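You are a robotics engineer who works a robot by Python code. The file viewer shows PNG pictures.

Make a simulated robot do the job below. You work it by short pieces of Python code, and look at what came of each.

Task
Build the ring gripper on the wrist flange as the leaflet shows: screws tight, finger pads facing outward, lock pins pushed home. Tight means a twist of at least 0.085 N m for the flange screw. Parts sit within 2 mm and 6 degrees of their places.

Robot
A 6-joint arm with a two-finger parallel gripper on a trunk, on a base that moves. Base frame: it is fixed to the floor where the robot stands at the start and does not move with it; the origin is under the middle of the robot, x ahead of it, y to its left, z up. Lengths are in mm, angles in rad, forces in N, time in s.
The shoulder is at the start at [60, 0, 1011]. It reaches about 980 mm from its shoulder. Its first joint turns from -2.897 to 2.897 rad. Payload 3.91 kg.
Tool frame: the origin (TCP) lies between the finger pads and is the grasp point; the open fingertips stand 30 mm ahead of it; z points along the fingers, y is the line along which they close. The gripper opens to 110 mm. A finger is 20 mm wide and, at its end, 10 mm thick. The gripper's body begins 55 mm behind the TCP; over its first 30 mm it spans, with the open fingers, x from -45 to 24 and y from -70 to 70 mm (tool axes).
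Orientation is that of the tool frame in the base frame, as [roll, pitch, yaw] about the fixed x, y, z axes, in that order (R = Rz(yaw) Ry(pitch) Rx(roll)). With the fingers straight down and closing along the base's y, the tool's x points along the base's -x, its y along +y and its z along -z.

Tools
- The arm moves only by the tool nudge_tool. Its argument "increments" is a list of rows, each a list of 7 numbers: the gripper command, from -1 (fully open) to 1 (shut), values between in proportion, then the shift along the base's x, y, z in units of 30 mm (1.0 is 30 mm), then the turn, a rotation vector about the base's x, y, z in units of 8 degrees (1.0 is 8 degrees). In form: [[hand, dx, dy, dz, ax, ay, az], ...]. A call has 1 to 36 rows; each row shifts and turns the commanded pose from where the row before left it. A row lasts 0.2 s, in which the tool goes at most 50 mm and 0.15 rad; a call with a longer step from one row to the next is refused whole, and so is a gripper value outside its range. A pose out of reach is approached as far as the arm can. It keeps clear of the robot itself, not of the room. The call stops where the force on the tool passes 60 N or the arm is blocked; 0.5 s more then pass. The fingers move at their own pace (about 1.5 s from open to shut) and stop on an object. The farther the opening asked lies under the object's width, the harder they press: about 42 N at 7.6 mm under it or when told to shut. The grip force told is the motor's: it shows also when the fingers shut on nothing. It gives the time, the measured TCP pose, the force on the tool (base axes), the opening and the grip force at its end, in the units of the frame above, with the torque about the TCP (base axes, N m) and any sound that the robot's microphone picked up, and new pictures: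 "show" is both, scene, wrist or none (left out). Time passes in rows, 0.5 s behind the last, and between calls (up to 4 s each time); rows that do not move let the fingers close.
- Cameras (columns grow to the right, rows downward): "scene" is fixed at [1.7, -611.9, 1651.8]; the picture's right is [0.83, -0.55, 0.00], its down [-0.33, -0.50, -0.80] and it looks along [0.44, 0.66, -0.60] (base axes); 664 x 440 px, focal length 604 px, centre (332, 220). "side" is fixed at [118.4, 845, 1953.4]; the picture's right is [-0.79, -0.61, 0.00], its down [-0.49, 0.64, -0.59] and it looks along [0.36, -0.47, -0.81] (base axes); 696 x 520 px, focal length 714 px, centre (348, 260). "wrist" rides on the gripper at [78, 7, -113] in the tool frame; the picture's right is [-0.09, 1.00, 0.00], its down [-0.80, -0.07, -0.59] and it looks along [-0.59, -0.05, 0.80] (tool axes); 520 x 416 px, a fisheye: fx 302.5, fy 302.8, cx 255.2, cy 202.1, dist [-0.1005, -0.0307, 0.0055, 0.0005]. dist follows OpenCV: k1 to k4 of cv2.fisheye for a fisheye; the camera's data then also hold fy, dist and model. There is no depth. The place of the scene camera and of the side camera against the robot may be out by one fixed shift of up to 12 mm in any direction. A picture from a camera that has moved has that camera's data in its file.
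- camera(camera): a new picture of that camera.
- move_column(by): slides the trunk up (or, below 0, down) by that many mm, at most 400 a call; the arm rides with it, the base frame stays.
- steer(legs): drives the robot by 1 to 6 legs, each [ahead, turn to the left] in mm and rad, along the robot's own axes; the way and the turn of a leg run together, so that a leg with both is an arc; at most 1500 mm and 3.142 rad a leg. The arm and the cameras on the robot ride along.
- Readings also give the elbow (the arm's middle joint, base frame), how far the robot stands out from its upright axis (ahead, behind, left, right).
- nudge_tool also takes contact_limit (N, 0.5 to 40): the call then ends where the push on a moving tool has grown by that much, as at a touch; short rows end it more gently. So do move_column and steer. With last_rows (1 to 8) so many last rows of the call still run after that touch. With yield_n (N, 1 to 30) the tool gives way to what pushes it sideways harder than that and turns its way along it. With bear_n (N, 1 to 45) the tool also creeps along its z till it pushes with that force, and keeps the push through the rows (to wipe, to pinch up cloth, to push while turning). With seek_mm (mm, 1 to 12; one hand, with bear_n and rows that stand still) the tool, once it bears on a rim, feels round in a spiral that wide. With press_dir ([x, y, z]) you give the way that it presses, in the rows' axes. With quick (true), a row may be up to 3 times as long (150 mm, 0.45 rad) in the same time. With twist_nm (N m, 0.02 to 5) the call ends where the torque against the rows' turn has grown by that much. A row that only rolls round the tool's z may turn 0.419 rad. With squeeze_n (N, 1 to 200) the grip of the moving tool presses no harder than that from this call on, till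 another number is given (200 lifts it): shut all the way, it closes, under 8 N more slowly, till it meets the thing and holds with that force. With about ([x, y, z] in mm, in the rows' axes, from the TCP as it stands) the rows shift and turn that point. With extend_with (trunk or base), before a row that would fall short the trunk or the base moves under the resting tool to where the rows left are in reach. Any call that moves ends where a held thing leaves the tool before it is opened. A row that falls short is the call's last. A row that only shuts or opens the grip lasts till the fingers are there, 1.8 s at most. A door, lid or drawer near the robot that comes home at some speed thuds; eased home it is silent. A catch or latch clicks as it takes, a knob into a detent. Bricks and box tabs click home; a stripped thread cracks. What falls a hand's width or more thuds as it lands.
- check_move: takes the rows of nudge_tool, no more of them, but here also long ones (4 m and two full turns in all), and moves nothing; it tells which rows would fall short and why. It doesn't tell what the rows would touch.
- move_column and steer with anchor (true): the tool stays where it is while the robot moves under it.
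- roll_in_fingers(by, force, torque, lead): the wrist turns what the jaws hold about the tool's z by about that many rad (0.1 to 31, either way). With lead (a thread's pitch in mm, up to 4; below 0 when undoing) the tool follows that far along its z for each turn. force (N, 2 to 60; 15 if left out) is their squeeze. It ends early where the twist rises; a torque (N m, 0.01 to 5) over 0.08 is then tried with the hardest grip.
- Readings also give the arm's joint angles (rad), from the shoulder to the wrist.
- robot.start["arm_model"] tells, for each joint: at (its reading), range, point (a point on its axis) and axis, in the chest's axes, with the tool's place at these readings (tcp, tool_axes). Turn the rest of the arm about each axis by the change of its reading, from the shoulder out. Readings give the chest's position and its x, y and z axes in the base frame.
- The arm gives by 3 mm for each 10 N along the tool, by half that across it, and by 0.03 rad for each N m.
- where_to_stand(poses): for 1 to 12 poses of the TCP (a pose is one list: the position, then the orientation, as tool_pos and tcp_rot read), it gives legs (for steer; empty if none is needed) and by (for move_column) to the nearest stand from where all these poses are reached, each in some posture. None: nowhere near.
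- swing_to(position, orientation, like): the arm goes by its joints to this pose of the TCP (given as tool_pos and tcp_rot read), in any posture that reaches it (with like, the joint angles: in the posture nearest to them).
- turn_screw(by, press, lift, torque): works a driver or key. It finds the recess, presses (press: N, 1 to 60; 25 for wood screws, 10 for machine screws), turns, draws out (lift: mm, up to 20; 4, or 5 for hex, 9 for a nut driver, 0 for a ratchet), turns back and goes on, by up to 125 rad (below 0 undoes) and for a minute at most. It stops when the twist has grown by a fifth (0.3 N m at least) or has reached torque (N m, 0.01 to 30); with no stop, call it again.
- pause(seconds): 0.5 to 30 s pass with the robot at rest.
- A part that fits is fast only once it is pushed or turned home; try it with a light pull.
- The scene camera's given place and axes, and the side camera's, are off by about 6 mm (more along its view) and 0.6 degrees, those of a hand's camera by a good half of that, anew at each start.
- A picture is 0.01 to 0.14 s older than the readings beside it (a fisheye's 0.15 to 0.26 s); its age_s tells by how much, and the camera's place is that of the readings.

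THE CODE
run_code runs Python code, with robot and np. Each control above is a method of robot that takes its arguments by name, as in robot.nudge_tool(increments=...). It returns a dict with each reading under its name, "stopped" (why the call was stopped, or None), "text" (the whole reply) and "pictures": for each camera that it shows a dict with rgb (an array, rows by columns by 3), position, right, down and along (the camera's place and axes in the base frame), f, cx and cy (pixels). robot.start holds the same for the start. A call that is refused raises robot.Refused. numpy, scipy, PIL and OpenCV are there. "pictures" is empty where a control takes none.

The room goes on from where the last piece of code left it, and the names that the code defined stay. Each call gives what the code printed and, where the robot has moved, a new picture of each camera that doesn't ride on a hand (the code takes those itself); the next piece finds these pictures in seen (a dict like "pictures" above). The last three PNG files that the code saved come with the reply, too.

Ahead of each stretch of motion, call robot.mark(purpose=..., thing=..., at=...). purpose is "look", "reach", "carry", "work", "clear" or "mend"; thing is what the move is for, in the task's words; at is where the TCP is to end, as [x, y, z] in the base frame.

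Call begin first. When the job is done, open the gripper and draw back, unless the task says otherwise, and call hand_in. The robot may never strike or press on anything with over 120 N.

Request:
begin()

```text
The code runs in /workdir/runs/start0.
time_s: 0.0
tool_pos: [254.5, 311.4, 1115.2]
tcp_rot: [-3.141, -0.001, 3.141]
contact_force: [-0.3, 0.0, -0.3]
wrist_torque: [0.02, 0.0, 0.02]
finger_gap: 109.9
grasp_force: 0.2
joint angles: [-1.012, -0.077, 0.0, 2.0, 0.0, 1.216, 1.012]
elbow: [62.6, 7.2, 1412.8]
trunk travel left (down, up): [-436.0, 174.0]
robot x, y, heading: [-1.6, -0.4, -0.002]
stands out: [308.0, 260.0, 381.0, 263.0]
chest position: [0.1, 1.1, 1010.7]
chest axes: [[1.0, 0.0, 0.0], [0.0, 1.0, 0.0], [0.0, 0.0, 1.0]]
at 0 s; pictures: scene, side
```

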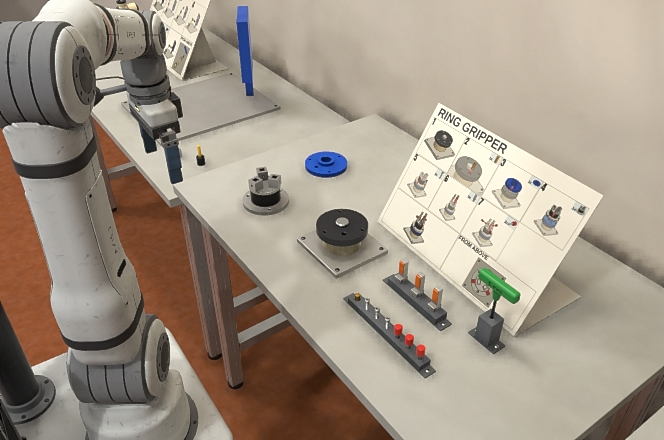

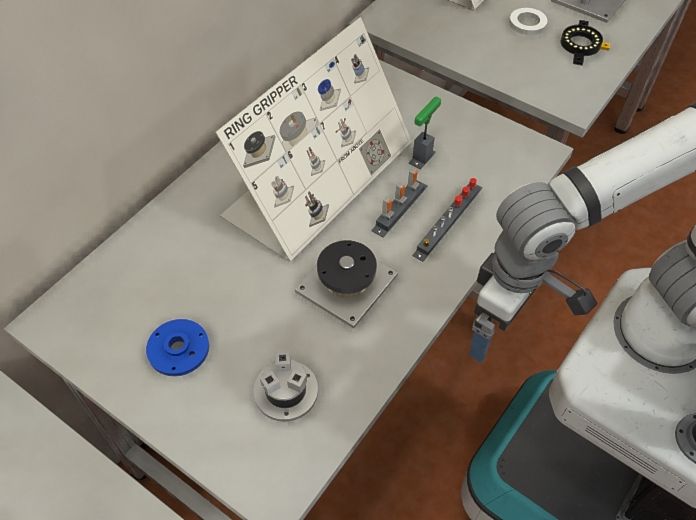

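```python
from PIL import Image
import cv2
print(robot.start.keys())
for k,v in robot.start.items():
    if k!='pictures': print(k, v)
P=robot.start['pictures']
for k,v in P.items():
    print(k,{a:b for a,b in v.items() if a!='rgb'})
def crop(pic,box,s,name):
    a=pic['rgb'] if isinstance(pic,dict) else pic
    im=Image.fromarray(np.asarray(a).astype(np.uint8)).crop(box)
    im=im.resize((int(im.width*s),int(im.height*s)),Image.LANCZOS); im.save(name)
crop(P['scene'],(370,95,610,345),4.5,'a.png')
crop(P['side'],(205,10,425,270),4.5,'b.png')
w=robot.camera(camera='wrist')
print(w['text'])
Image.fromarray(w['pictures']['wrist']['rgb']).save('c.png')
```

```text
dict_keys(['stopped', 'text', 'time_s', 'tool_pos', 'tcp_rot', 'contact_force', 'wrist_torque', 'finger_gap', 'grasp_force', 'joint angles', 'elbow', 'trunk travel left (down, up)', 'robot x, y, heading', 'stands out', 'chest position', 'chest axes', 'pictures', 'arm_model'])
stopped None
text time_s: 0.0
tool_pos: [254.5, 311.4, 1115.2]
tcp_rot: [-3.141, -0.001, 3.141]
contact_force: [-0.3, 0.0, -0.3]
wrist_torque: [0.02, 0.0, 0.02]
finger_gap: 109.9
grasp_force: 0.2
joint angles: [-1.012, -0.077, 0.0, 2.0, 0.0, 1.216, 1.012]
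elbow: [62.6, 7.2, 1412.8]
trunk travel left (down, up): [-436.0, 174.0]
robot x, y, heading: [-1.6, -0.4, -0.002]
stands out: [308.0, 260.0, 381.0, 263.0]
chest position: [0.1, 1.1, 1010.7]
chest axes: [[1.0, 0.0, 0.0], [0.0, 1.0, 0.0], [0.0, 0.0, 1.0]]
time_s 0.0
tool_pos [254.5, 311.4, 1115.2]
tcp_rot [-3.141, -0.001, 3.141]
contact_force [-0.3, 0.0, -0.3]
wrist_torque [0.02, 0.0, 0.02]
finger_gap 109.9
grasp_force 0.2
joint angles [-1.012, -0.077, 0.0, 2.0, 0.0, 1.216, 1.012]
elbow [62.6, 7.2, 1412.8]
trunk travel left (down, up) [-436.0, 174.0]
robot x, y, heading [-1.6, -0.4, -0.002]
stands out [308.0, 260.0, 381.0, 263.0]
chest position [0.1, 1.1, 1010.7]
chest axes [[1.0, 0.0, 0.0], [0.0, 1.0, 0.0], [0.0, 0.0, 1.0]]
arm_model {'at': [-1.01177, -0.07627, 0.0, 2.00102, 0.0, 1.21684, 1.01177], 'range': [[-2.86234, 2.86234], [-1.46608, 2.05949], [0.0, 0.0], [0.03491, 2.56563], [-2.86234, 2.86234], [-2.00713, 2.00713], [-3.00197, 3.00197]], 'point': [[60.0, 0.0, -159.8], [60.0, 0.0, 0.2], [55.1, -7.8, 119.8], [63.8, 6.0, 401.9], [129.7, 111.3, 396.3], [254.9, 311.4, 309.1], [254.9, 311.4, 239.1]], 'axis': [[0.0, 0.0, -1.0], [-0.8477, 0.5304, 0.0], [0.0, 0.0, 0.0], [-0.8477, 0.5304, 0.0], [0.4975, 0.7952, -0.3465], [-0.8478, 0.5304, 0.0], [0.0, 0.0001, -1.0]], 'slides': [False, False, False, False, False, False, False], 'tcp': [254.9, 311.4, 104.1], 'tool_axes': [[-1.0, 0.0, 0.0], [0.0, 1.0, 0.0001], [0.0, 0.0001, -1.0]]}
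scene {'position': array([   1.7, -611.9, 1651.8]), 'right': array([ 0.8326, -0.5538,  0.    ]), 'down': array([-0.3342, -0.5025, -0.7974]), 'along': array([ 0.4416,  0.6639, -0.6035]), 'f': 604.4, 'cx': 332.0, 'cy': 220.0, 'age_s': 0.078}
wrist {'position': array([ 175.1,  317.9, 1227.9]), 'right': array([8.610e-02, 9.963e-01, 6.000e-04]), 'down': array([ 0.8015, -0.0696,  0.594 ]), 'along': array([ 0.5918, -0.0507, -0.8045]), 'f': 302.5, 'cx': 255.2, 'cy': 202.1, 'fy': 302.8, 'dist': array([-0.1005, -0.0307,  0.0055,  0.0005]), 'model': 'fisheye', 'age_s': 0.23}
side {'position': array([ 118.4,  845. , 1953.4]), 'right': array([-0.7939, -0.608 ,  0.    ]), 'down': array([-0.4928,  0.6434, -0.5858]), 'along': array([ 0.3562, -0.4651, -0.8105]), 'f': 714.3, 'cx': 348.0, 'cy': 260.0, 'age_s': 0.089}
taken
at 0 s; pictures: a.png, b.png, c.png
```

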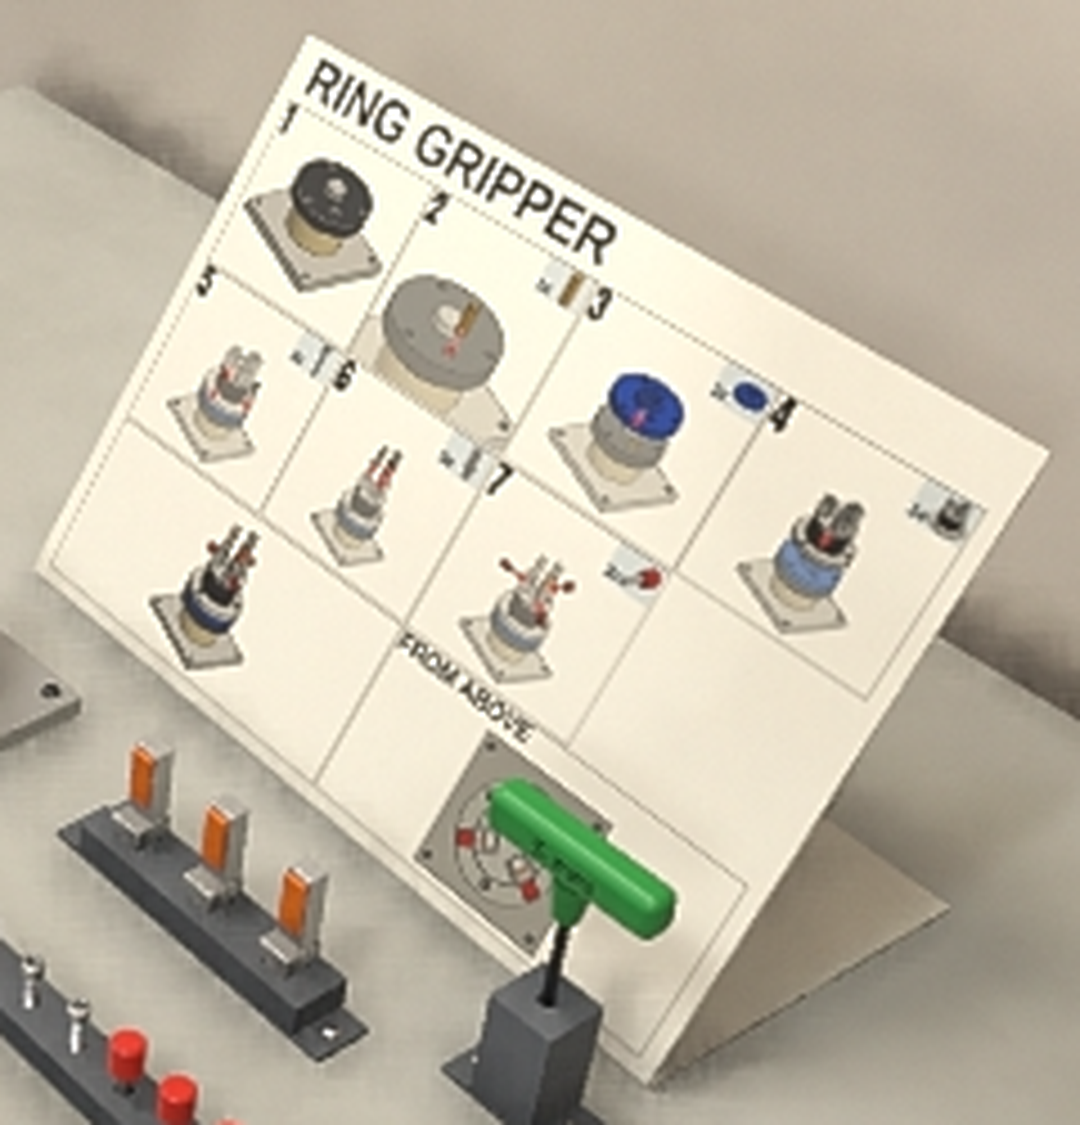

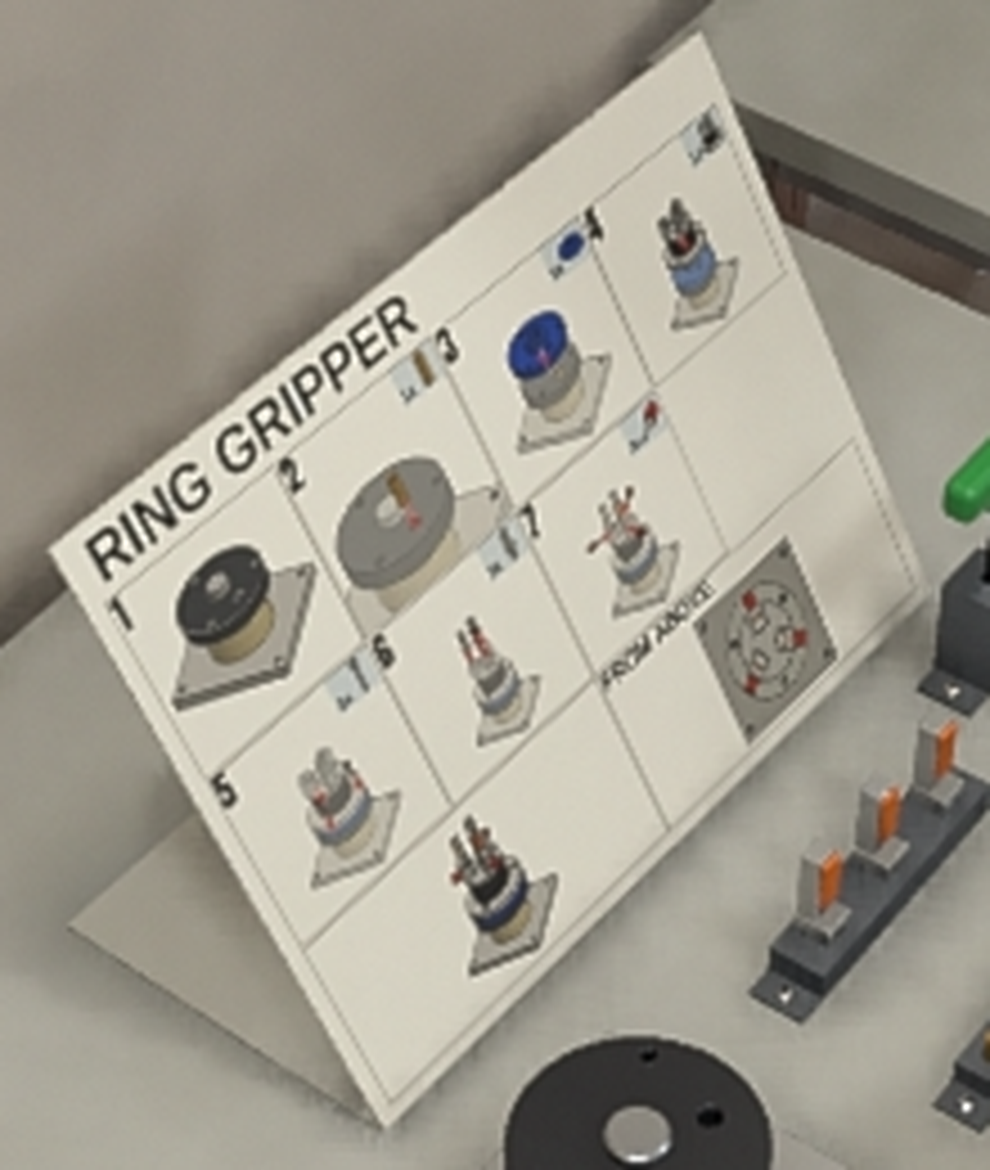

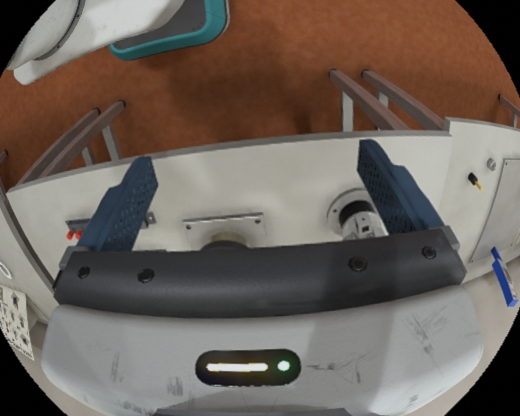

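```python
def avg(cam,n=8):
    L=[robot.camera(camera=cam)['pictures'][cam] for i in range(n)]
    p=dict(L[-1]); p['rgb']=np.clip(np.mean([np.asarray(l['rgb'],float) for l in L],0)+.5,0,255).astype(np.uint8)
    p['sd']=np.std([np.asarray(l['rgb'],float) for l in L],0).mean()
    return p
S0=avg('scene');D0=avg('side')
print(S0['sd'],D0['sd'])
print(robot.camera(camera='scene')['text'])
crop(S0,(230,140,400,290),6,'a.png')
crop(S0,(330,245,530,385),6,'b.png')
crop(D0,(135,225,410,430),4.5,'c.png')
```

```text
0.7313005720666614 0.6906267832822531
taken
at 0 s; pictures: a.png, b.png, c.png
```

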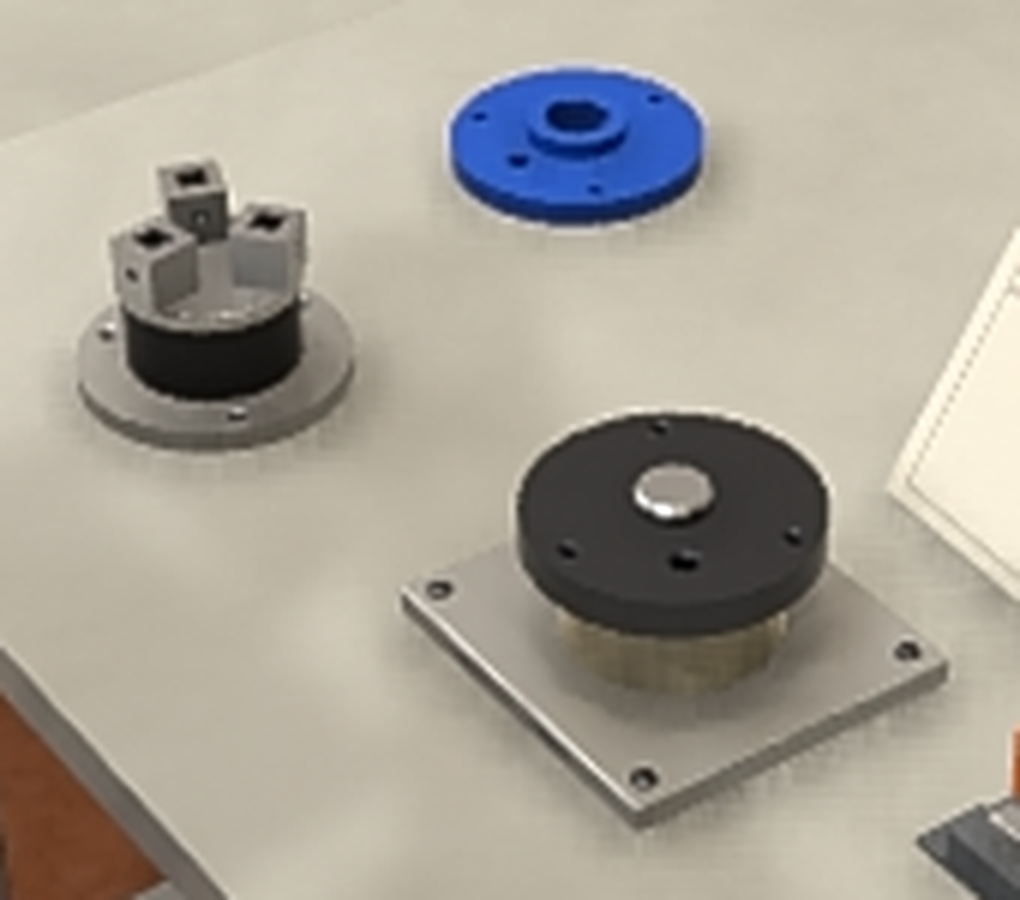

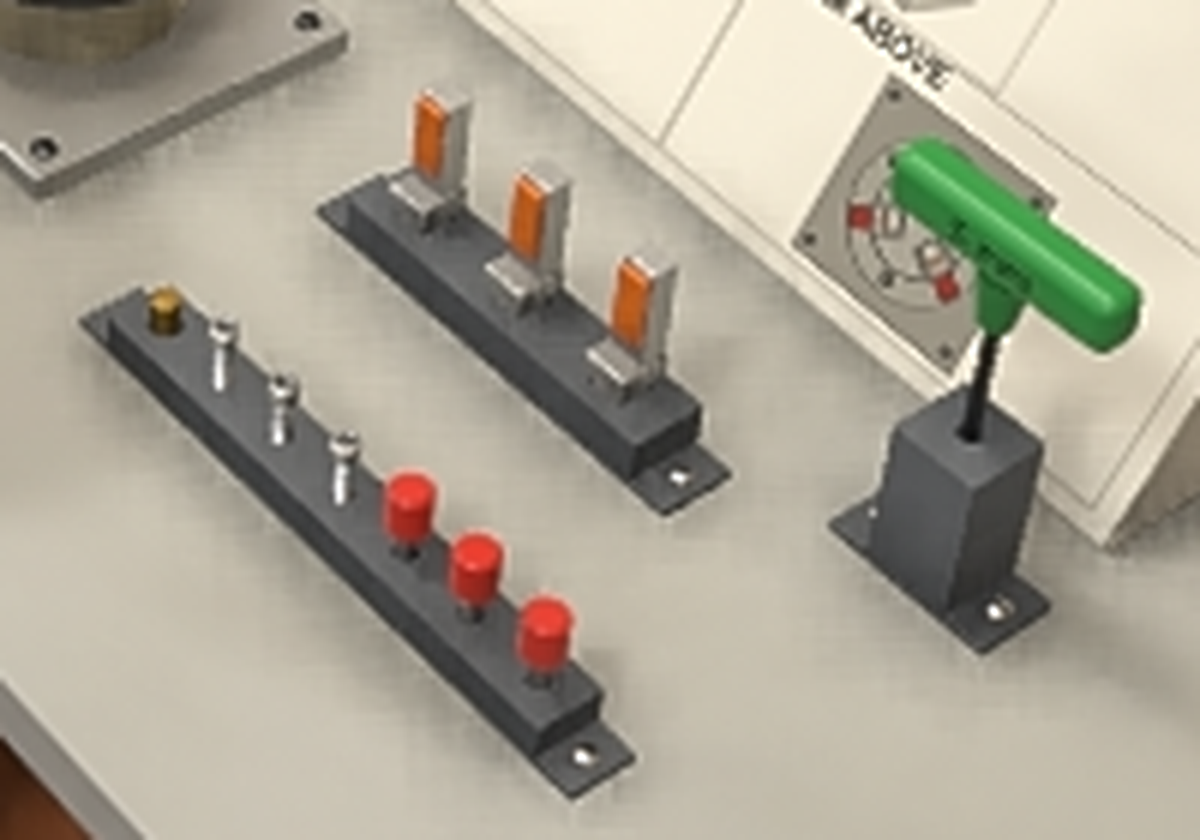

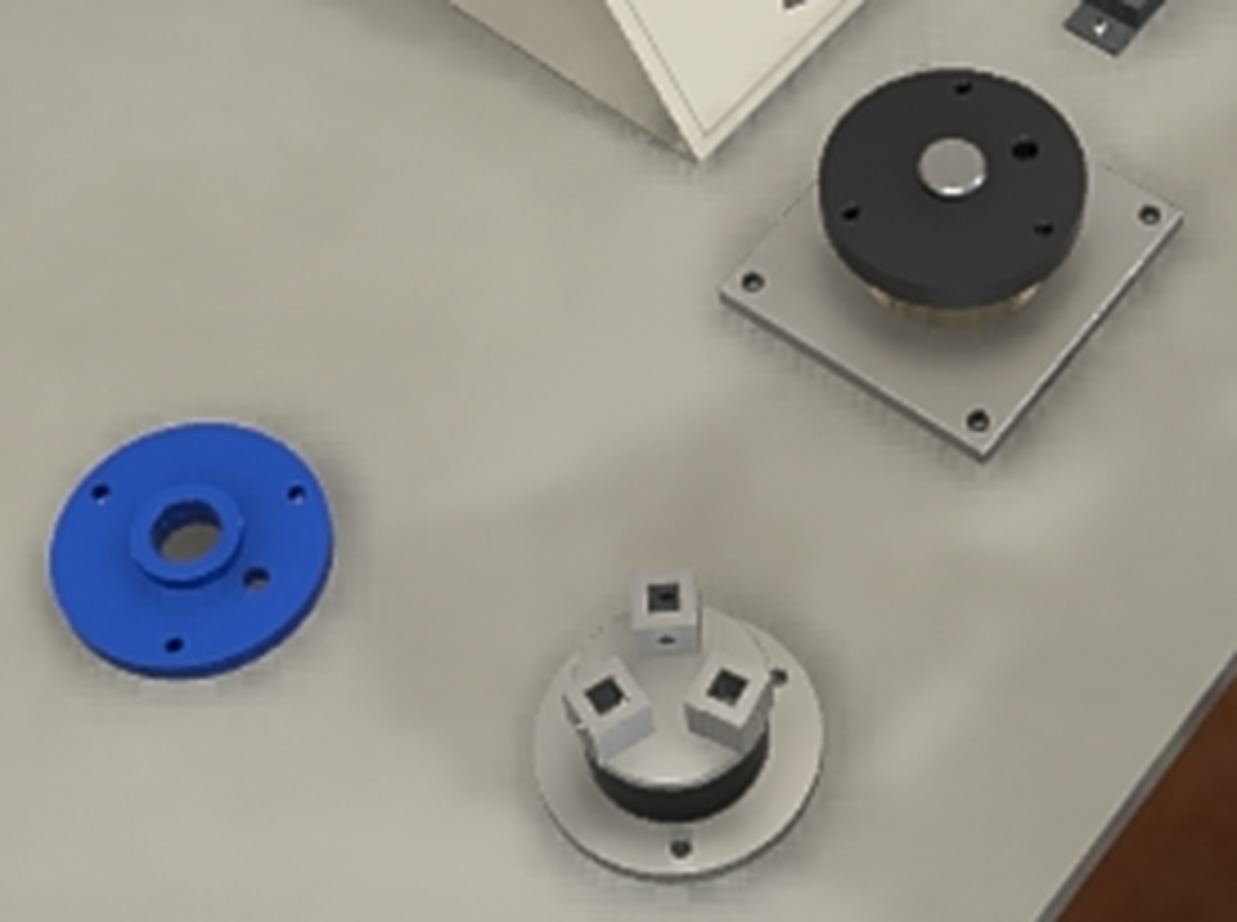

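```python
crop(D0,(360,85,500,275),6,'a.png')
def rect(pic,pts,W=1200,H=900,name='b.png'):
    M=cv2.getPerspectiveTransform(np.float32(pts),np.float32([[0,0],[W,0],[W,H],[0,H]]))
    Image.fromarray(cv2.warpPerspective(pic['rgb'],M,(W,H),flags=cv2.INTER_LANCZOS4)).save(name)
f=lambda x,y:(370+x/4.5-.5,95+y/4.5-.5)
rect(S0,[f(308,35),f(1050,452),f(650,1087),f(35,570)],name='b.png')
f=lambda x,y:(205+x/4.5-.5,10+y/4.5-.5)
rect(D0,[f(48,550),f(700,30),f(932,600),f(388,1127)],name='c.png')
```

```text
at 0 s; pictures: a.png, b.png, c.png
```

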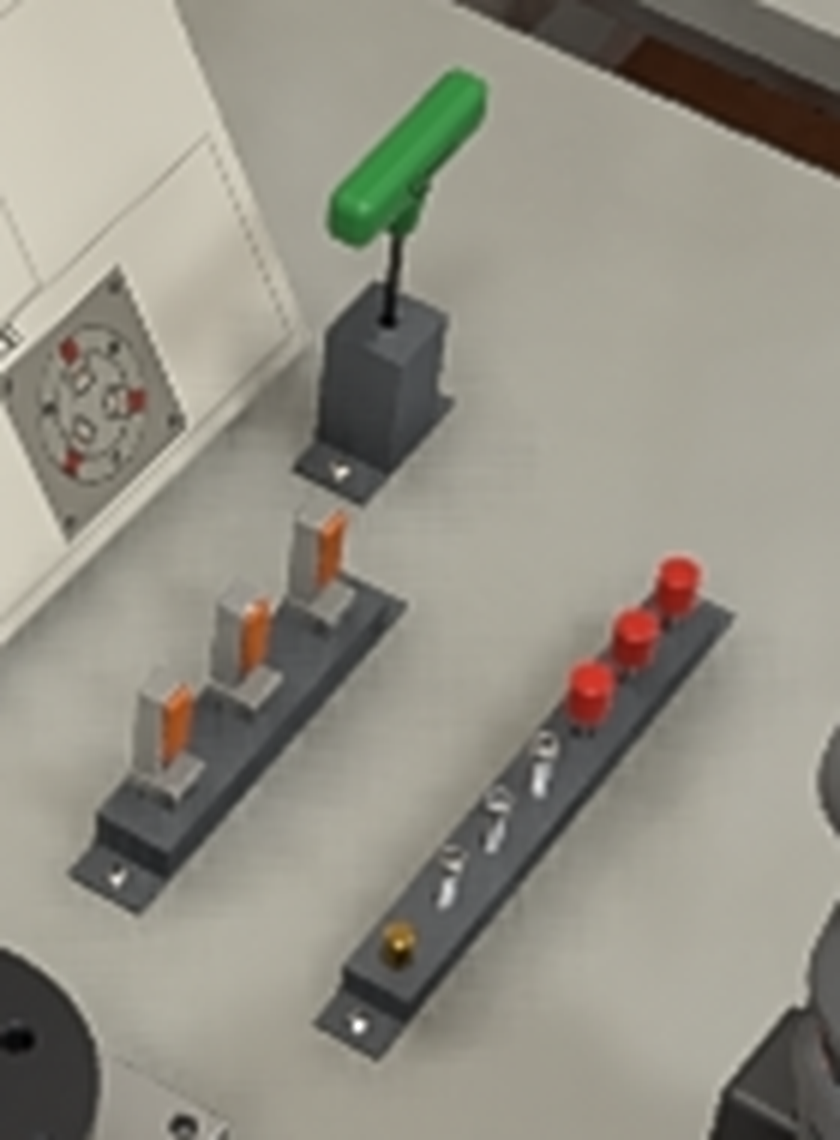

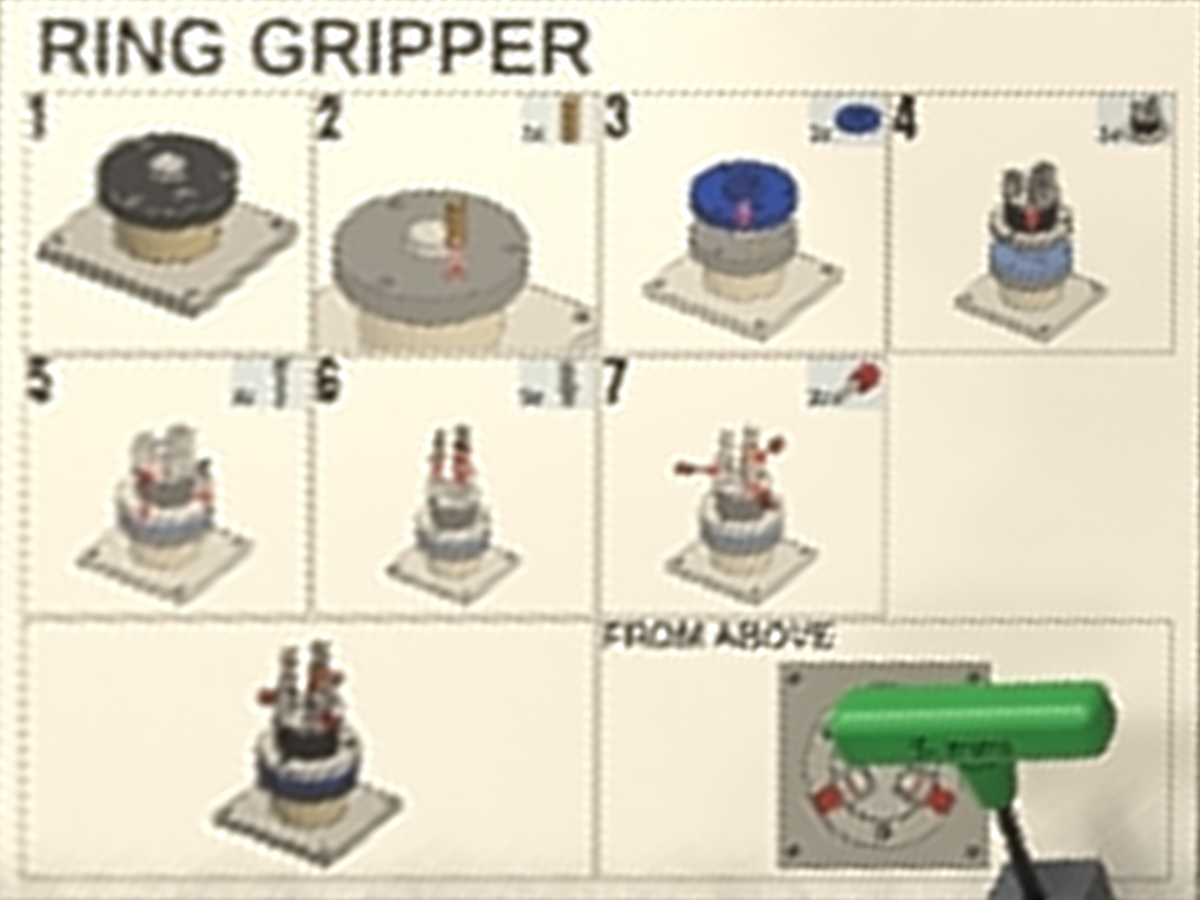

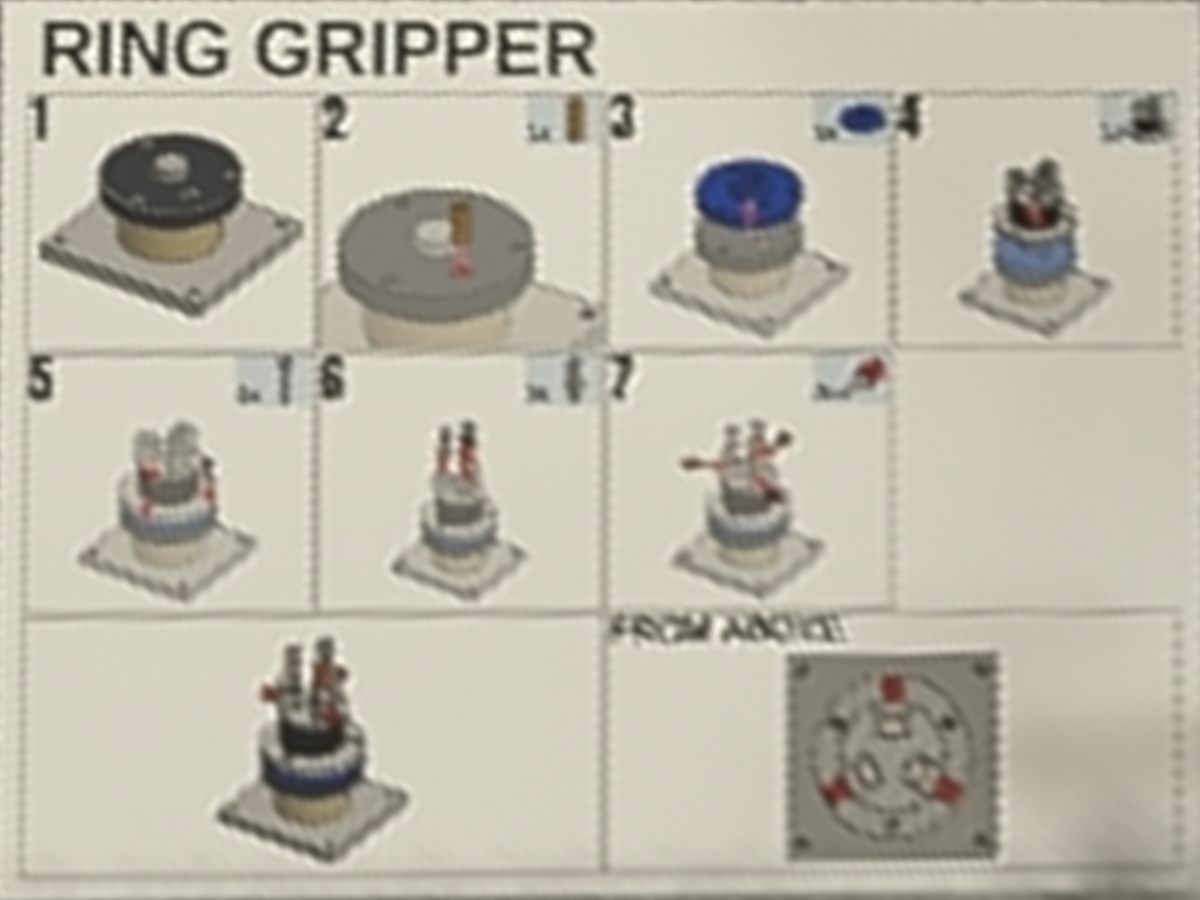

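```python
from scipy.spatial.transform import Rotation as Rot
from scipy.optimize import least_squares
np.set_printoptions(precision=2,suppress=True,linewidth=160)
def axes(p): return np.array([p['right'],p['down'],p['along']],float).T
def ray(p,uv):
    if p.get('model')=='fisheye':
        K=np.array([[p['f'],0,p['cx']],[0,p['fy'],p['cy']],[0,0,1]])
        x=(uv[0]-p['cx'])/p['f'];y=(uv[1]-p['cy'])/p['fy'];td=np.hypot(x,y);k=p['dist'];t=td
        for i in range(30):
            t-= (t*(1+k[0]*t**2+k[1]*t**4+k[2]*t**6+k[3]*t**8)-td)/(1+3*k[0]*t**2+5*k[1]*t**4+7*k[2]*t**6+9*k[3]*t**8)
        d=np.array([np.sin(t)*x/(td+1e-12),np.sin(t)*y/(td+1e-12),np.cos(t)])
    else: d=np.array([(uv[0]-p['cx'])/p['f'],(uv[1]-p['cy'])/p['f'],1])
    d=axes(p)@d; return np.array(p['position'],float),d/np.linalg.norm(d)
def proj(p,X):
    X=np.asarray(X,float); c=(X-p['position'])@axes(p)
    if p.get('model')=='fisheye':
        r=np.hypot(c[...,0],c[...,1]);t=np.arctan2(r,c[...,2]);k=p['dist']
        td=t*(1+k[0]*t**2+k[1]*t**4+k[2]*t**6+k[3]*t**8)
        return np.stack([p['cx']+p['f']*td*c[...,0]/(r+1e-12),p['cy']+p['fy']*td*c[...,1]/(r+1e-12)],-1)
    return np.stack([p['cx']+p['f']*c[...,0]/c[...,2],p['cy']+p['f']*c[...,1]/c[...,2]],-1)
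def tri(obs):
    A=np.zeros((3,3));b=np.zeros(3)
    for p,uv in obs:
        o,d=ray(p,uv);M=np.eye(3)-np.outer(d,d);A+=M;b+=M@o
    X=np.linalg.solve(A,b)
    return X,np.array([proj(p,X)-uv for p,uv in obs])
def onz(p,uv,z):
    o,d=ray(p,uv); return o+d*(z-o[2])/d[2]
sa=lambda x,y:np.array([230+x/6,140+y/6]); sb=lambda x,y:np.array([330+x/6,245+y/6])
dc=lambda x,y:np.array([135+x/4.5,225+y/4.5]); da=lambda x,y:np.array([360+x/6,85+y/6])
C={'pl1':(sa(440,590),dc(978,421)),'pl2':(sa(643,778),dc(1150,215)),
'fA':(sa(658,428),dc(850,213)),'fB':(sa(567,550),dc(1043,229)),'fC':(sa(792,537),dc(962,89)),'fD':(sa(684,561),dc(1024,150)),'boss':(sa(674,487),dc(953,165)),
'b1':(sa(596,189),dc(297,493)),'b2':(sa(656,99),dc(101,493)),'b3':(sa(480,117),dc(174,645)),'bD':(sa(517,160),dc(256,578)),'bC':(sa(577,115),dc(186,531)),
's1':(sa(267,220),dc(663,598)),'s2':(sa(191,177),dc(604,694)),'s3':(sa(152,238),dc(728,687)),'h1':(sa(236,413),dc(778,677)),'h2':(sa(106,333),dc(680,848)),
'dowel':(sb(166,298),da(399,935)),'sc1':(sb(223,328),da(453,853)),'sc2':(sb(283,384),da(499,797)),'sc3':(sb(344,442),da(546,741)),
'p1':(sb(411,487),da(592,676)),'p2':(sb(478,549),da(636,622)),'p3':(sb(547,613),da(679,571)),
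'f1':(sb(445,92),da(165,683)),'f2':(sb(543,172),da(243,597)),'f3':(sb(648,256),da(320,508)),
'k1':(sb(920,165),da(352,212)),'k2':(sb(1115,305),da(463,92)),'kh':(sb(970,435),da(388,322)),
'L1':(np.array([370+308/4.5,95+35/4.5]),np.array([205+48/4.5,10+550/4.5])),
'L2':(np.array([370+1050/4.5,95+452/4.5]),np.array([205+700/4.5,10+30/4.5])),
'L3':(np.array([370+650/4.5,95+1087/4.5]),np.array([205+932/4.5,10+600/4.5])),
'L4':(np.array([370+35/4.5,95+570/4.5]),np.array([205+388/4.5,10+1127/4.5])),
}
T0={}
for k,(a,b) in C.items():
    X,r=tri([(S0,a),(D0,b)]);T0[k]=X;print(k,X,r.ravel())
```

```text
pl1 [529.42 292.45 811.4 ] [ 0.96 -0.6   0.85  1.06]
pl2 [533.41 164.65 811.53] [ 0.91 -0.58  0.71  0.92]
fA [612.08 271.33 865.24] [ 0.99 -0.7   0.85  1.18]
fB [544.52 229.14 865.12] [ 0.94 -0.62  0.78  1.03]
fC [614.95 191.96 864.68] [ 0.9  -0.64  0.71  1.02]
fD [575.1  201.53 864.84] [ 0.84 -0.57  0.67  0.93]
boss [590.46 230.25 872.75] [ 0.83 -0.57  0.68  0.95]
b1 [728.15 488.78 812.49] [ 0.84 -0.61  0.87  1.2 ]
b2 [791.97 537.06 811.79] [ 0.76 -0.59  0.83  1.16]
b3 [718.64 567.6  811.7 ] [ 0.83 -0.59  0.92  1.24]
bD [712.88 527.09 812.85] [ 1.02 -0.74  1.09  1.48]
bC [746.19 531.28 821.85] [ 0.8  -0.59  0.86  1.19]
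s1 [553.1  457.55 876.23] [ 0.88 -0.56  0.9   1.15]
s2 [543.65 501.32 876.73] [ 1.09 -0.68  1.16  1.46]
s3 [509.78 471.07 876.26] [ 0.99 -0.6   1.03  1.26]
h1 [521.15 432.9  810.51] [ 0.94 -0.56  0.94  1.14]
h2 [504.66 511.04 810.35] [ 1.13 -0.65  1.19  1.43]
dowel [515.96  67.8  827.21] [ 0.93 -0.6   0.66  0.88]
sc1 [516.1   36.96 839.26] [ 1.13 -0.74  0.78  1.04]
sc2 [517.32   7.16 838.75] [ 1.11 -0.74  0.74  1.01]
sc3 [517.97 -22.94 838.86] [ 1.14 -0.76  0.74  1.01]
p1 [519.5  -52.67 844.37] [ 1.   -0.67  0.62  0.87]
p2 [520.64 -82.73 844.22] [ 1.02 -0.68  0.61  0.87]
p3 [ 521.72 -112.44  843.7 ] [ 0.93 -0.63  0.54  0.79]
f1 [620.22  58.58 872.11] [ 0.87 -0.63  0.59  0.91]
f2 [621.87  11.25 871.68] [ 0.85 -0.61  0.54  0.86]
f3 [623.5  -37.19 872.61] [ 1.02 -0.74  0.61  0.99]
k1 [ 661.18 -101.86  939.87] [ 0.77 -0.59  0.4   0.77]
k2 [ 663.99 -174.43  940.51] [ 0.77 -0.58  0.36  0.73]
kh [ 662.49 -138.64  858.58] [ 0.85 -0.62  0.44  0.79]
L1 [ 859.75  258.07 1065.  ] [ 0.83 -0.84  0.68  1.33]
L2 [ 857.45 -163.31 1064.9 ] [ 1.01 -0.92  0.39  1.12]
L3 [ 707.85 -162.56  800.71] [-0.07  0.08 -0.06 -0.03]
L4 [709.   256.46 805.12] [ 0.86 -0.63  0.71  1.04]
at 0 s; pictures: none, as the robot has not moved
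```

```python
for uv in [(173,186),(397,437),(375,114),(663,290)]: print('table scene',onz(S0,uv,801))
for uv in [(572,148),(303,518),(5,329)]: print('table side',onz(D0,uv,801))
for uv in [(235,386),(215,357)]: print('leg',onz(S0,uv,0))
def Rz(a): return Rot.from_euler('z',a,degrees=True).as_matrix()
def Ry(a): return Rot.from_euler('y',a,degrees=True).as_matrix()
def Rx(a): return Rot.from_euler('x',a,degrees=True).as_matrix()
RD=np.diag([-1.,1,-1])
def ori(yaw,tilt=0): return Rz(yaw)@Ry(tilt)@RD
def rpy(R): return Rot.from_matrix(R).as_euler('xyz')
def pose(p,R): return [float(x) for x in list(p)+list(rpy(R))]
poses=[pose([746,531,843],ori(0)),pose([760,545,930],ori(0)),pose([535,477,860],ori(0)),pose([516,68,848],ori(0)),pose([662,-138,930],ori(90)),pose([662,-138,1050],ori(90)),
 pose([650,232,950],ori(2,35)),pose([558,281,950],ori(122,35)),pose([562,177,950],ori(-118,35)),pose([505,-112,850],ori(0,-55))]
r=robot.where_to_stand(poses=poses);print(r['text'])
crop(D0,(440,230,696,520),3.5,'a.png')
crop(S0,(0,200,320,440),3.5,'b.png')
crop(S0,(85,0,215,200),5,'c.png')
```

```text
table scene [369.3  664.14 801.  ]
table scene [ 394.83 -206.55  801.  ]
table scene [1028.29  695.77  801.  ]
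table scene [1051.81 -242.15  801.  ]
table side [ 414.27 -368.34  801.  ]
table side [375.72 625.81 801.  ]
table side [1035.2   697.48  801.  ]
leg [435.86 622.7    0.  ]
leg [432.78 772.32   0.  ]
legs: [[0.0, 0.983], [270.4, 0.0], [0.0, -0.983]]
by: 0.0
at 0 s; pictures: scene, side, a.png, b.png, c.png
```

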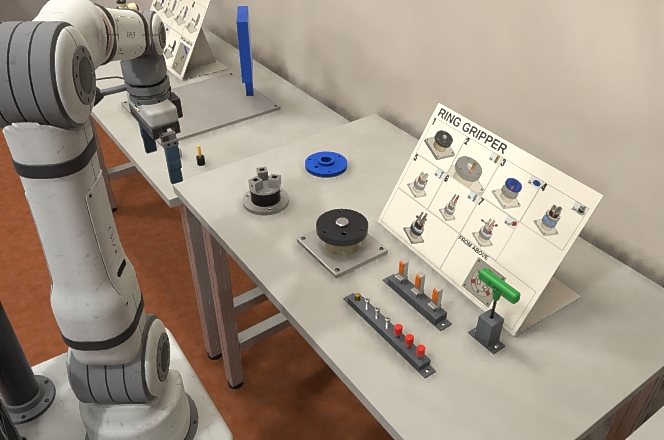

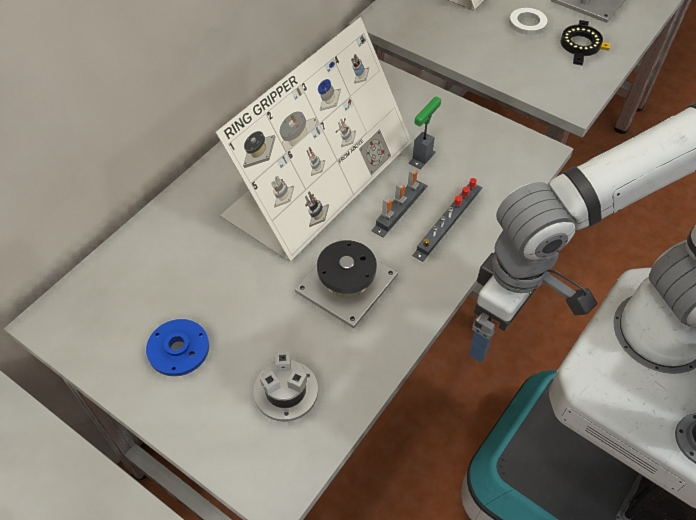

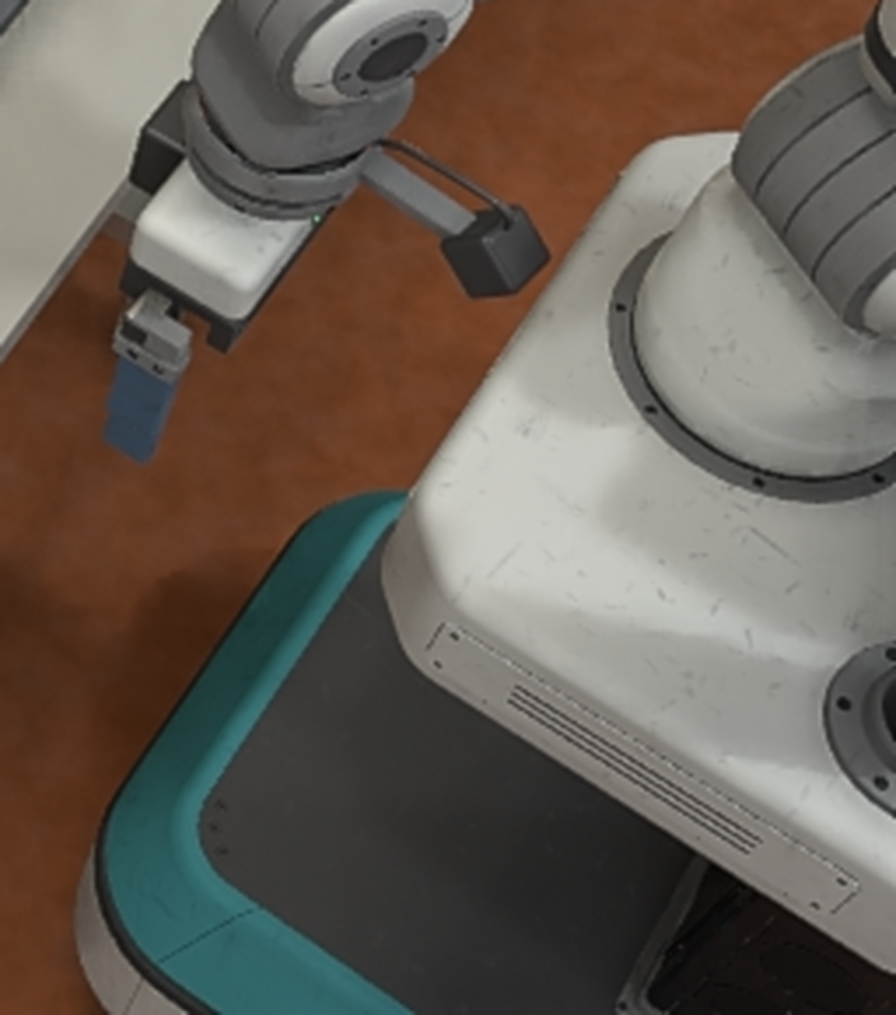

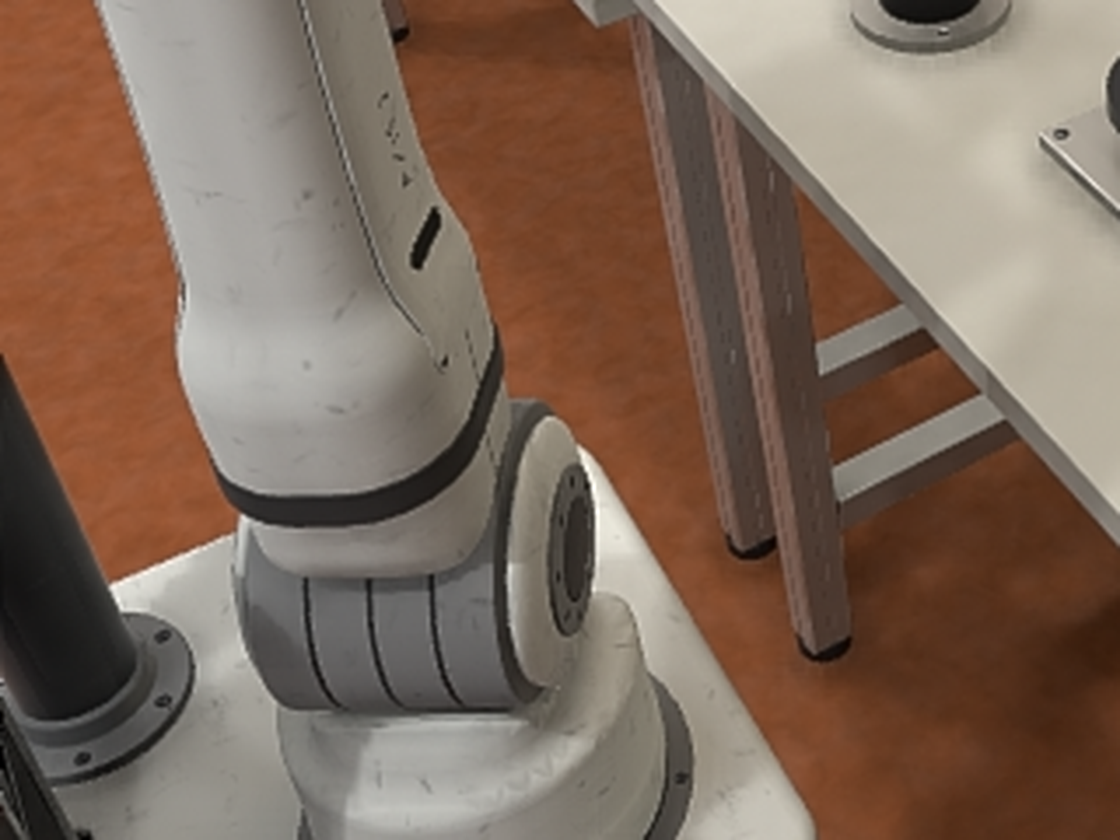

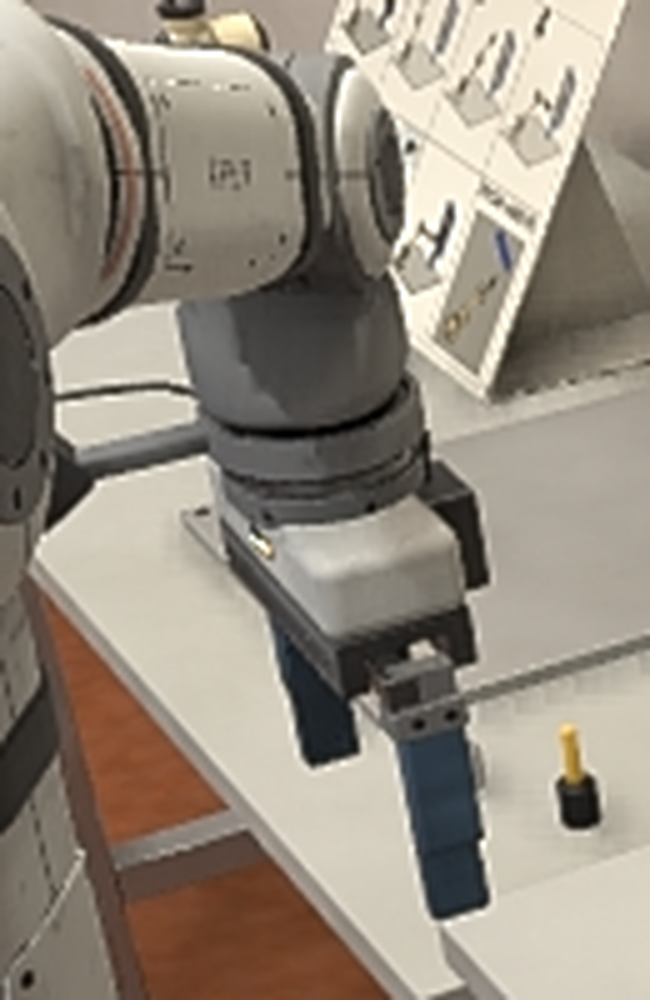

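```python
AM=robot.start['arm_model']
Q0=np.array(AM['at']);RNG=np.array(AM['range']);JI=[0,1,3,4,5,6]
def fk(q,full=False):
    R=np.eye(3);t=np.zeros(3);pts=[];axs=[]
    for i in JI:
        a=np.array(AM['axis'][i]);a=a/np.linalg.norm(a);p=np.array(AM['point'][i])
        pts.append(R@p+t);axs.append(R@a)
        Ri=cv2.Rodrigues(a*(q[i]-Q0[i]))[0]
        t=t+R@(p-Ri@p);R=R@Ri
    P_=R@np.array(AM['tcp'])+t;RR=R@np.array(AM['tool_axes']).T
    return (P_,RR,pts,axs) if full else (P_,RR)
def ik(p,R,q,stand):
    c=np.array(stand[:3]);H=Rz(stand[3]);p=H.T@(np.array(p)-c);R=H.T@R;q=np.array(q,float)
    for it in range(40):
        P_,RR,pts,axs=fk(q,True)
        e=np.r_[(p-P_)/300,Rot.from_matrix(R@RR.T).as_rotvec()]
        if np.linalg.norm(e)<1e-4:break
        J=np.array([np.r_[np.cross(a,P_-o)/300,a] for o,a in zip(pts,axs)]).T
        dq=np.linalg.solve(J.T@J+1e-4*np.eye(6),J.T@e);dq*=min(1,.3/np.abs(dq).max());q[JI]+=dq
    return q,np.linalg.norm(e)
def ikpath(q,stand,p1,R1,n=12):
    c=np.array(stand[:3]);H=Rz(stand[3]);p0,R0=fk(q);p0=H@p0+c;R0=H@R0
    rv=Rot.from_matrix(R1@R0.T).as_rotvec();m=9;s=9
    for t in np.linspace(0,1,n+1)[1:]:
        q,e=ik(p0+(np.array(p1)-p0)*t,Rot.from_rotvec(rv*t).as_matrix()@R0,q,stand)
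        m=min(m,np.minimum(q-RNG[:,0],RNG[:,1]-q)[JI].min());s=min(s,abs(q[5]))
    return q,e,m,s
print(ori(0,35)[:,2])
tests={'blue':([746,531,843],ori(0)),'blueup':([746,531,940],ori(0)),'body':([535,477,860],ori(30)),'dowel':([516,68,848],ori(-60)),'key':([662,-138,930],ori(-88)),
'pinfar':([665,232,950],ori(2,35)),'pinL':([545,300,950],ori(122,35)),'pinR':([550,155,950],ori(-118,35)),
'pinL2':([545,300,950],ori(-58,-35)),'pinR2':([550,155,950],ori(62,-35)),
'pick+':([520,-36,850],ori(-88,-55)),'pick-':([520,-128,850],ori(92,-55)),'pick-b':([520,-128,850],ori(65,-55))}
for hd,d in [(32,146),(45,170),(57,200)]:
    st=[d*np.cos(np.radians(hd)),d*np.sin(np.radians(hd)),1011,hd];print(np.array(st))
    qh,_,_,_=ikpath(Q0,st,[560,150,1050],ori(0))
    for k,(p,R) in tests.items():
        q,e,m,s=ikpath(qh,st,p,R);print('  ',k,q[JI],'err %.3f margin %.2f sing %.2f'%(e,m,s))
```

```text
[-0.57  0.   -0.82]
[ 123.82   77.37 1011.     32.  ]
   blue [-0.08  1.04  1.01 -0.    1.1   0.64] err 0.000 margin 0.52 sing 0.91
   blueup [-0.08  0.94  0.93 -0.    1.27  0.64] err 0.000 margin 0.53 sing 1.00
   body [-0.24  0.58  1.87 -0.    0.69  0.27] err 0.000 margin 0.45 sing 0.69
   dowel [ 0.68  0.32  2.41 -0.    0.4   0.93] err 0.000 margin 0.15 sing 0.40
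   key [ 1.03  0.53  1.72 -0.    0.89  1.07] err 0.000 margin 0.49 sing 0.89
   pinfar [0.35 0.71 1.44 0.1  1.6  0.14] err 0.000 margin 0.41 sing 1.07
   pinL [-0.2   0.31  2.14 -0.75  0.97 -0.85] err 0.000 margin 0.43 sing 0.97
   pinR [0.74 0.12 2.42 1.05 0.68 1.01] err 0.000 margin 0.14 sing 0.68
   pinL2 [-0.2   0.31  2.14 -0.75  0.97  2.29] err 0.000 margin 0.34 sing 0.79
   pinR2 [ 0.74  0.12  2.42  1.05  0.68 -2.13] err 0.000 margin 0.14 sing 0.61
   pick+ [ 0.49  0.57  2.42 -1.44  0.97  2.96] err 0.000 margin 0.04 sing 0.65
   pick- [ 1.41  0.79  1.8   0.55  1.41 -2.81] err 0.000 margin 0.20 sing 0.79
   pick-b [ 1.52  0.71  2.01  0.86  1.21 -2.75] err 0.000 margin 0.21 sing 0.67
[ 120.21  120.21 1011.     45.  ]
   blue [ 0.22  0.98  1.13 -0.    1.04  0.56] err 0.000 margin 0.54 sing 0.89
   blueup [ 0.22  0.87  1.06 -0.    1.21  0.56] err 0.000 margin 0.55 sing 1.00
   body [ 0.08  0.53  1.97 -0.    0.65  0.18] err 0.000 margin 0.43 sing 0.65
   dowel [ 1.05  0.36  2.35 -0.    0.44  0.79] err 0.000 margin 0.22 sing 0.44
   key [ 1.33  0.61  1.58 -0.    0.95  0.99] err 0.000 margin 0.53 sing 0.93
   pinfar [0.67 0.72 1.42 0.05 1.61 0.07] err 0.000 margin 0.40 sing 1.08
   pinL [ 0.15  0.27  2.22 -0.82  0.9  -0.89] err 0.000 margin 0.35 sing 0.90
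   pinR [1.11 0.17 2.35 0.96 0.76 0.97] err 0.000 margin 0.21 sing 0.76
   pinL2 [ 0.15  0.27  2.22 -0.82  0.9   2.25] err 0.000 margin 0.30 sing 0.73
   pinR2 [ 1.11  0.17  2.35  0.96  0.76 -2.17] err 0.000 margin 0.21 sing 0.68
   pick+ [ 0.87  0.58  2.39 -1.57  0.95  2.93] err 0.000 margin 0.08 sing 0.58
   pick- [ 1.69  0.87  1.62  0.51  1.51 -2.77] err 0.000 margin 0.23 sing 0.84
   pick-b [ 1.78  0.78  1.83  0.81  1.29 -2.68] err 0.000 margin 0.31 sing 0.73
[ 108.93  167.73 1011.     57.  ]
   blue [ 0.52  0.95  1.18 -0.    1.01  0.48] err 0.000 margin 0.60 sing 0.90
   blueup [ 0.52  0.84  1.11 -0.    1.18  0.48] err 0.000 margin 0.61 sing 1.01
   body [ 0.41  0.5   2.02 -0.    0.62  0.06] err 0.000 margin 0.44 sing 0.62
   dowel [ 1.38  0.42  2.24 -0.    0.49  0.67] err 0.000 margin 0.33 sing 0.49
   key [ 1.59  0.72  1.38 -0.    1.05  0.94] err 0.000 margin 0.62 sing 0.99
   pinfar [ 0.97  0.76  1.34 -0.    1.65 -0.01] err 0.000 margin 0.36 sing 1.09
   pinL [ 0.51  0.24  2.25 -0.89  0.83 -0.96] err 0.000 margin 0.32 sing 0.83
   pinR [1.44 0.25 2.24 0.88 0.84 0.95] err 0.000 margin 0.33 sing 0.84
   pinL2 [ 0.51  0.24  2.25 -0.89  0.83  2.18] err 0.000 margin 0.30 sing 0.68
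   pinR2 [ 1.44  0.25  2.24  0.88  0.84 -2.19] err 0.000 margin 0.33 sing 0.75
   pick+ [ 1.22  0.61  2.3  -1.66  0.92  2.85] err 0.000 margin 0.15 sing 0.52
   pick- [ 1.92  0.98  1.38  0.49  1.64 -2.73] err 0.000 margin 0.28 sing 0.89
   pick-b [ 2.01  0.87  1.62  0.77  1.39 -2.6 ] err 0.000 margin 0.40 sing 0.79
at 0 s; pictures: none, as the robot has not moved
```

```python
for xy in [(385,565),(410,505),(430,590),(400,650),(625,175),(650,142),(700,133)]:
    X=onz(D0,(440+xy[0]/3.5,230+xy[1]/3.5),845);print(xy,X,np.hypot(*X[:2]))
for xy in [(85,880),(105,820),(110,940),(320,510),(370,490)]:
    X=onz(D0,(440+xy[0]/3.5,230+xy[1]/3.5),230);print(xy,X,np.hypot(*X[:2]))
print(onz(S0,(590/3.5,200+450/3.5),845),onz(S0,(812/3.5,200+820/3.5),845))
```

```text
(385, 565) [167.91 218.97 845.  ] 275.93295441281145
(410, 505) [173.44 182.85 845.  ] 252.02646641486837
(430, 590) [144.54 217.52 845.  ] 261.1707421270675
(400, 650) [141.44 253.79 845.  ] 290.53901477341094
(625, 175) [174.27 -62.99 845.  ] 185.30225100995122
(650, 142) [172.85 -91.28 845.  ] 195.4753015369096
(700, 133) [ 153.86 -113.33  845.  ] 191.09737235483172
(85, 880) [247.28 211.59 230.  ] 325.44837910787453
(105, 820) [258.78 166.7  230.  ] 307.8271928375559
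(110, 940) [211.62 236.47 230.  ] 317.33872772935064
(320, 510) [ 256.4 -139.1  230. ] 291.70083637658917
(370, 490) [ 234.28 -177.34  230.  ] 293.8280679975901
[170.71 169.66 845.  ] [170.45 -86.27 845.  ]
at 0 s; pictures: none, as the robot has not moved
```

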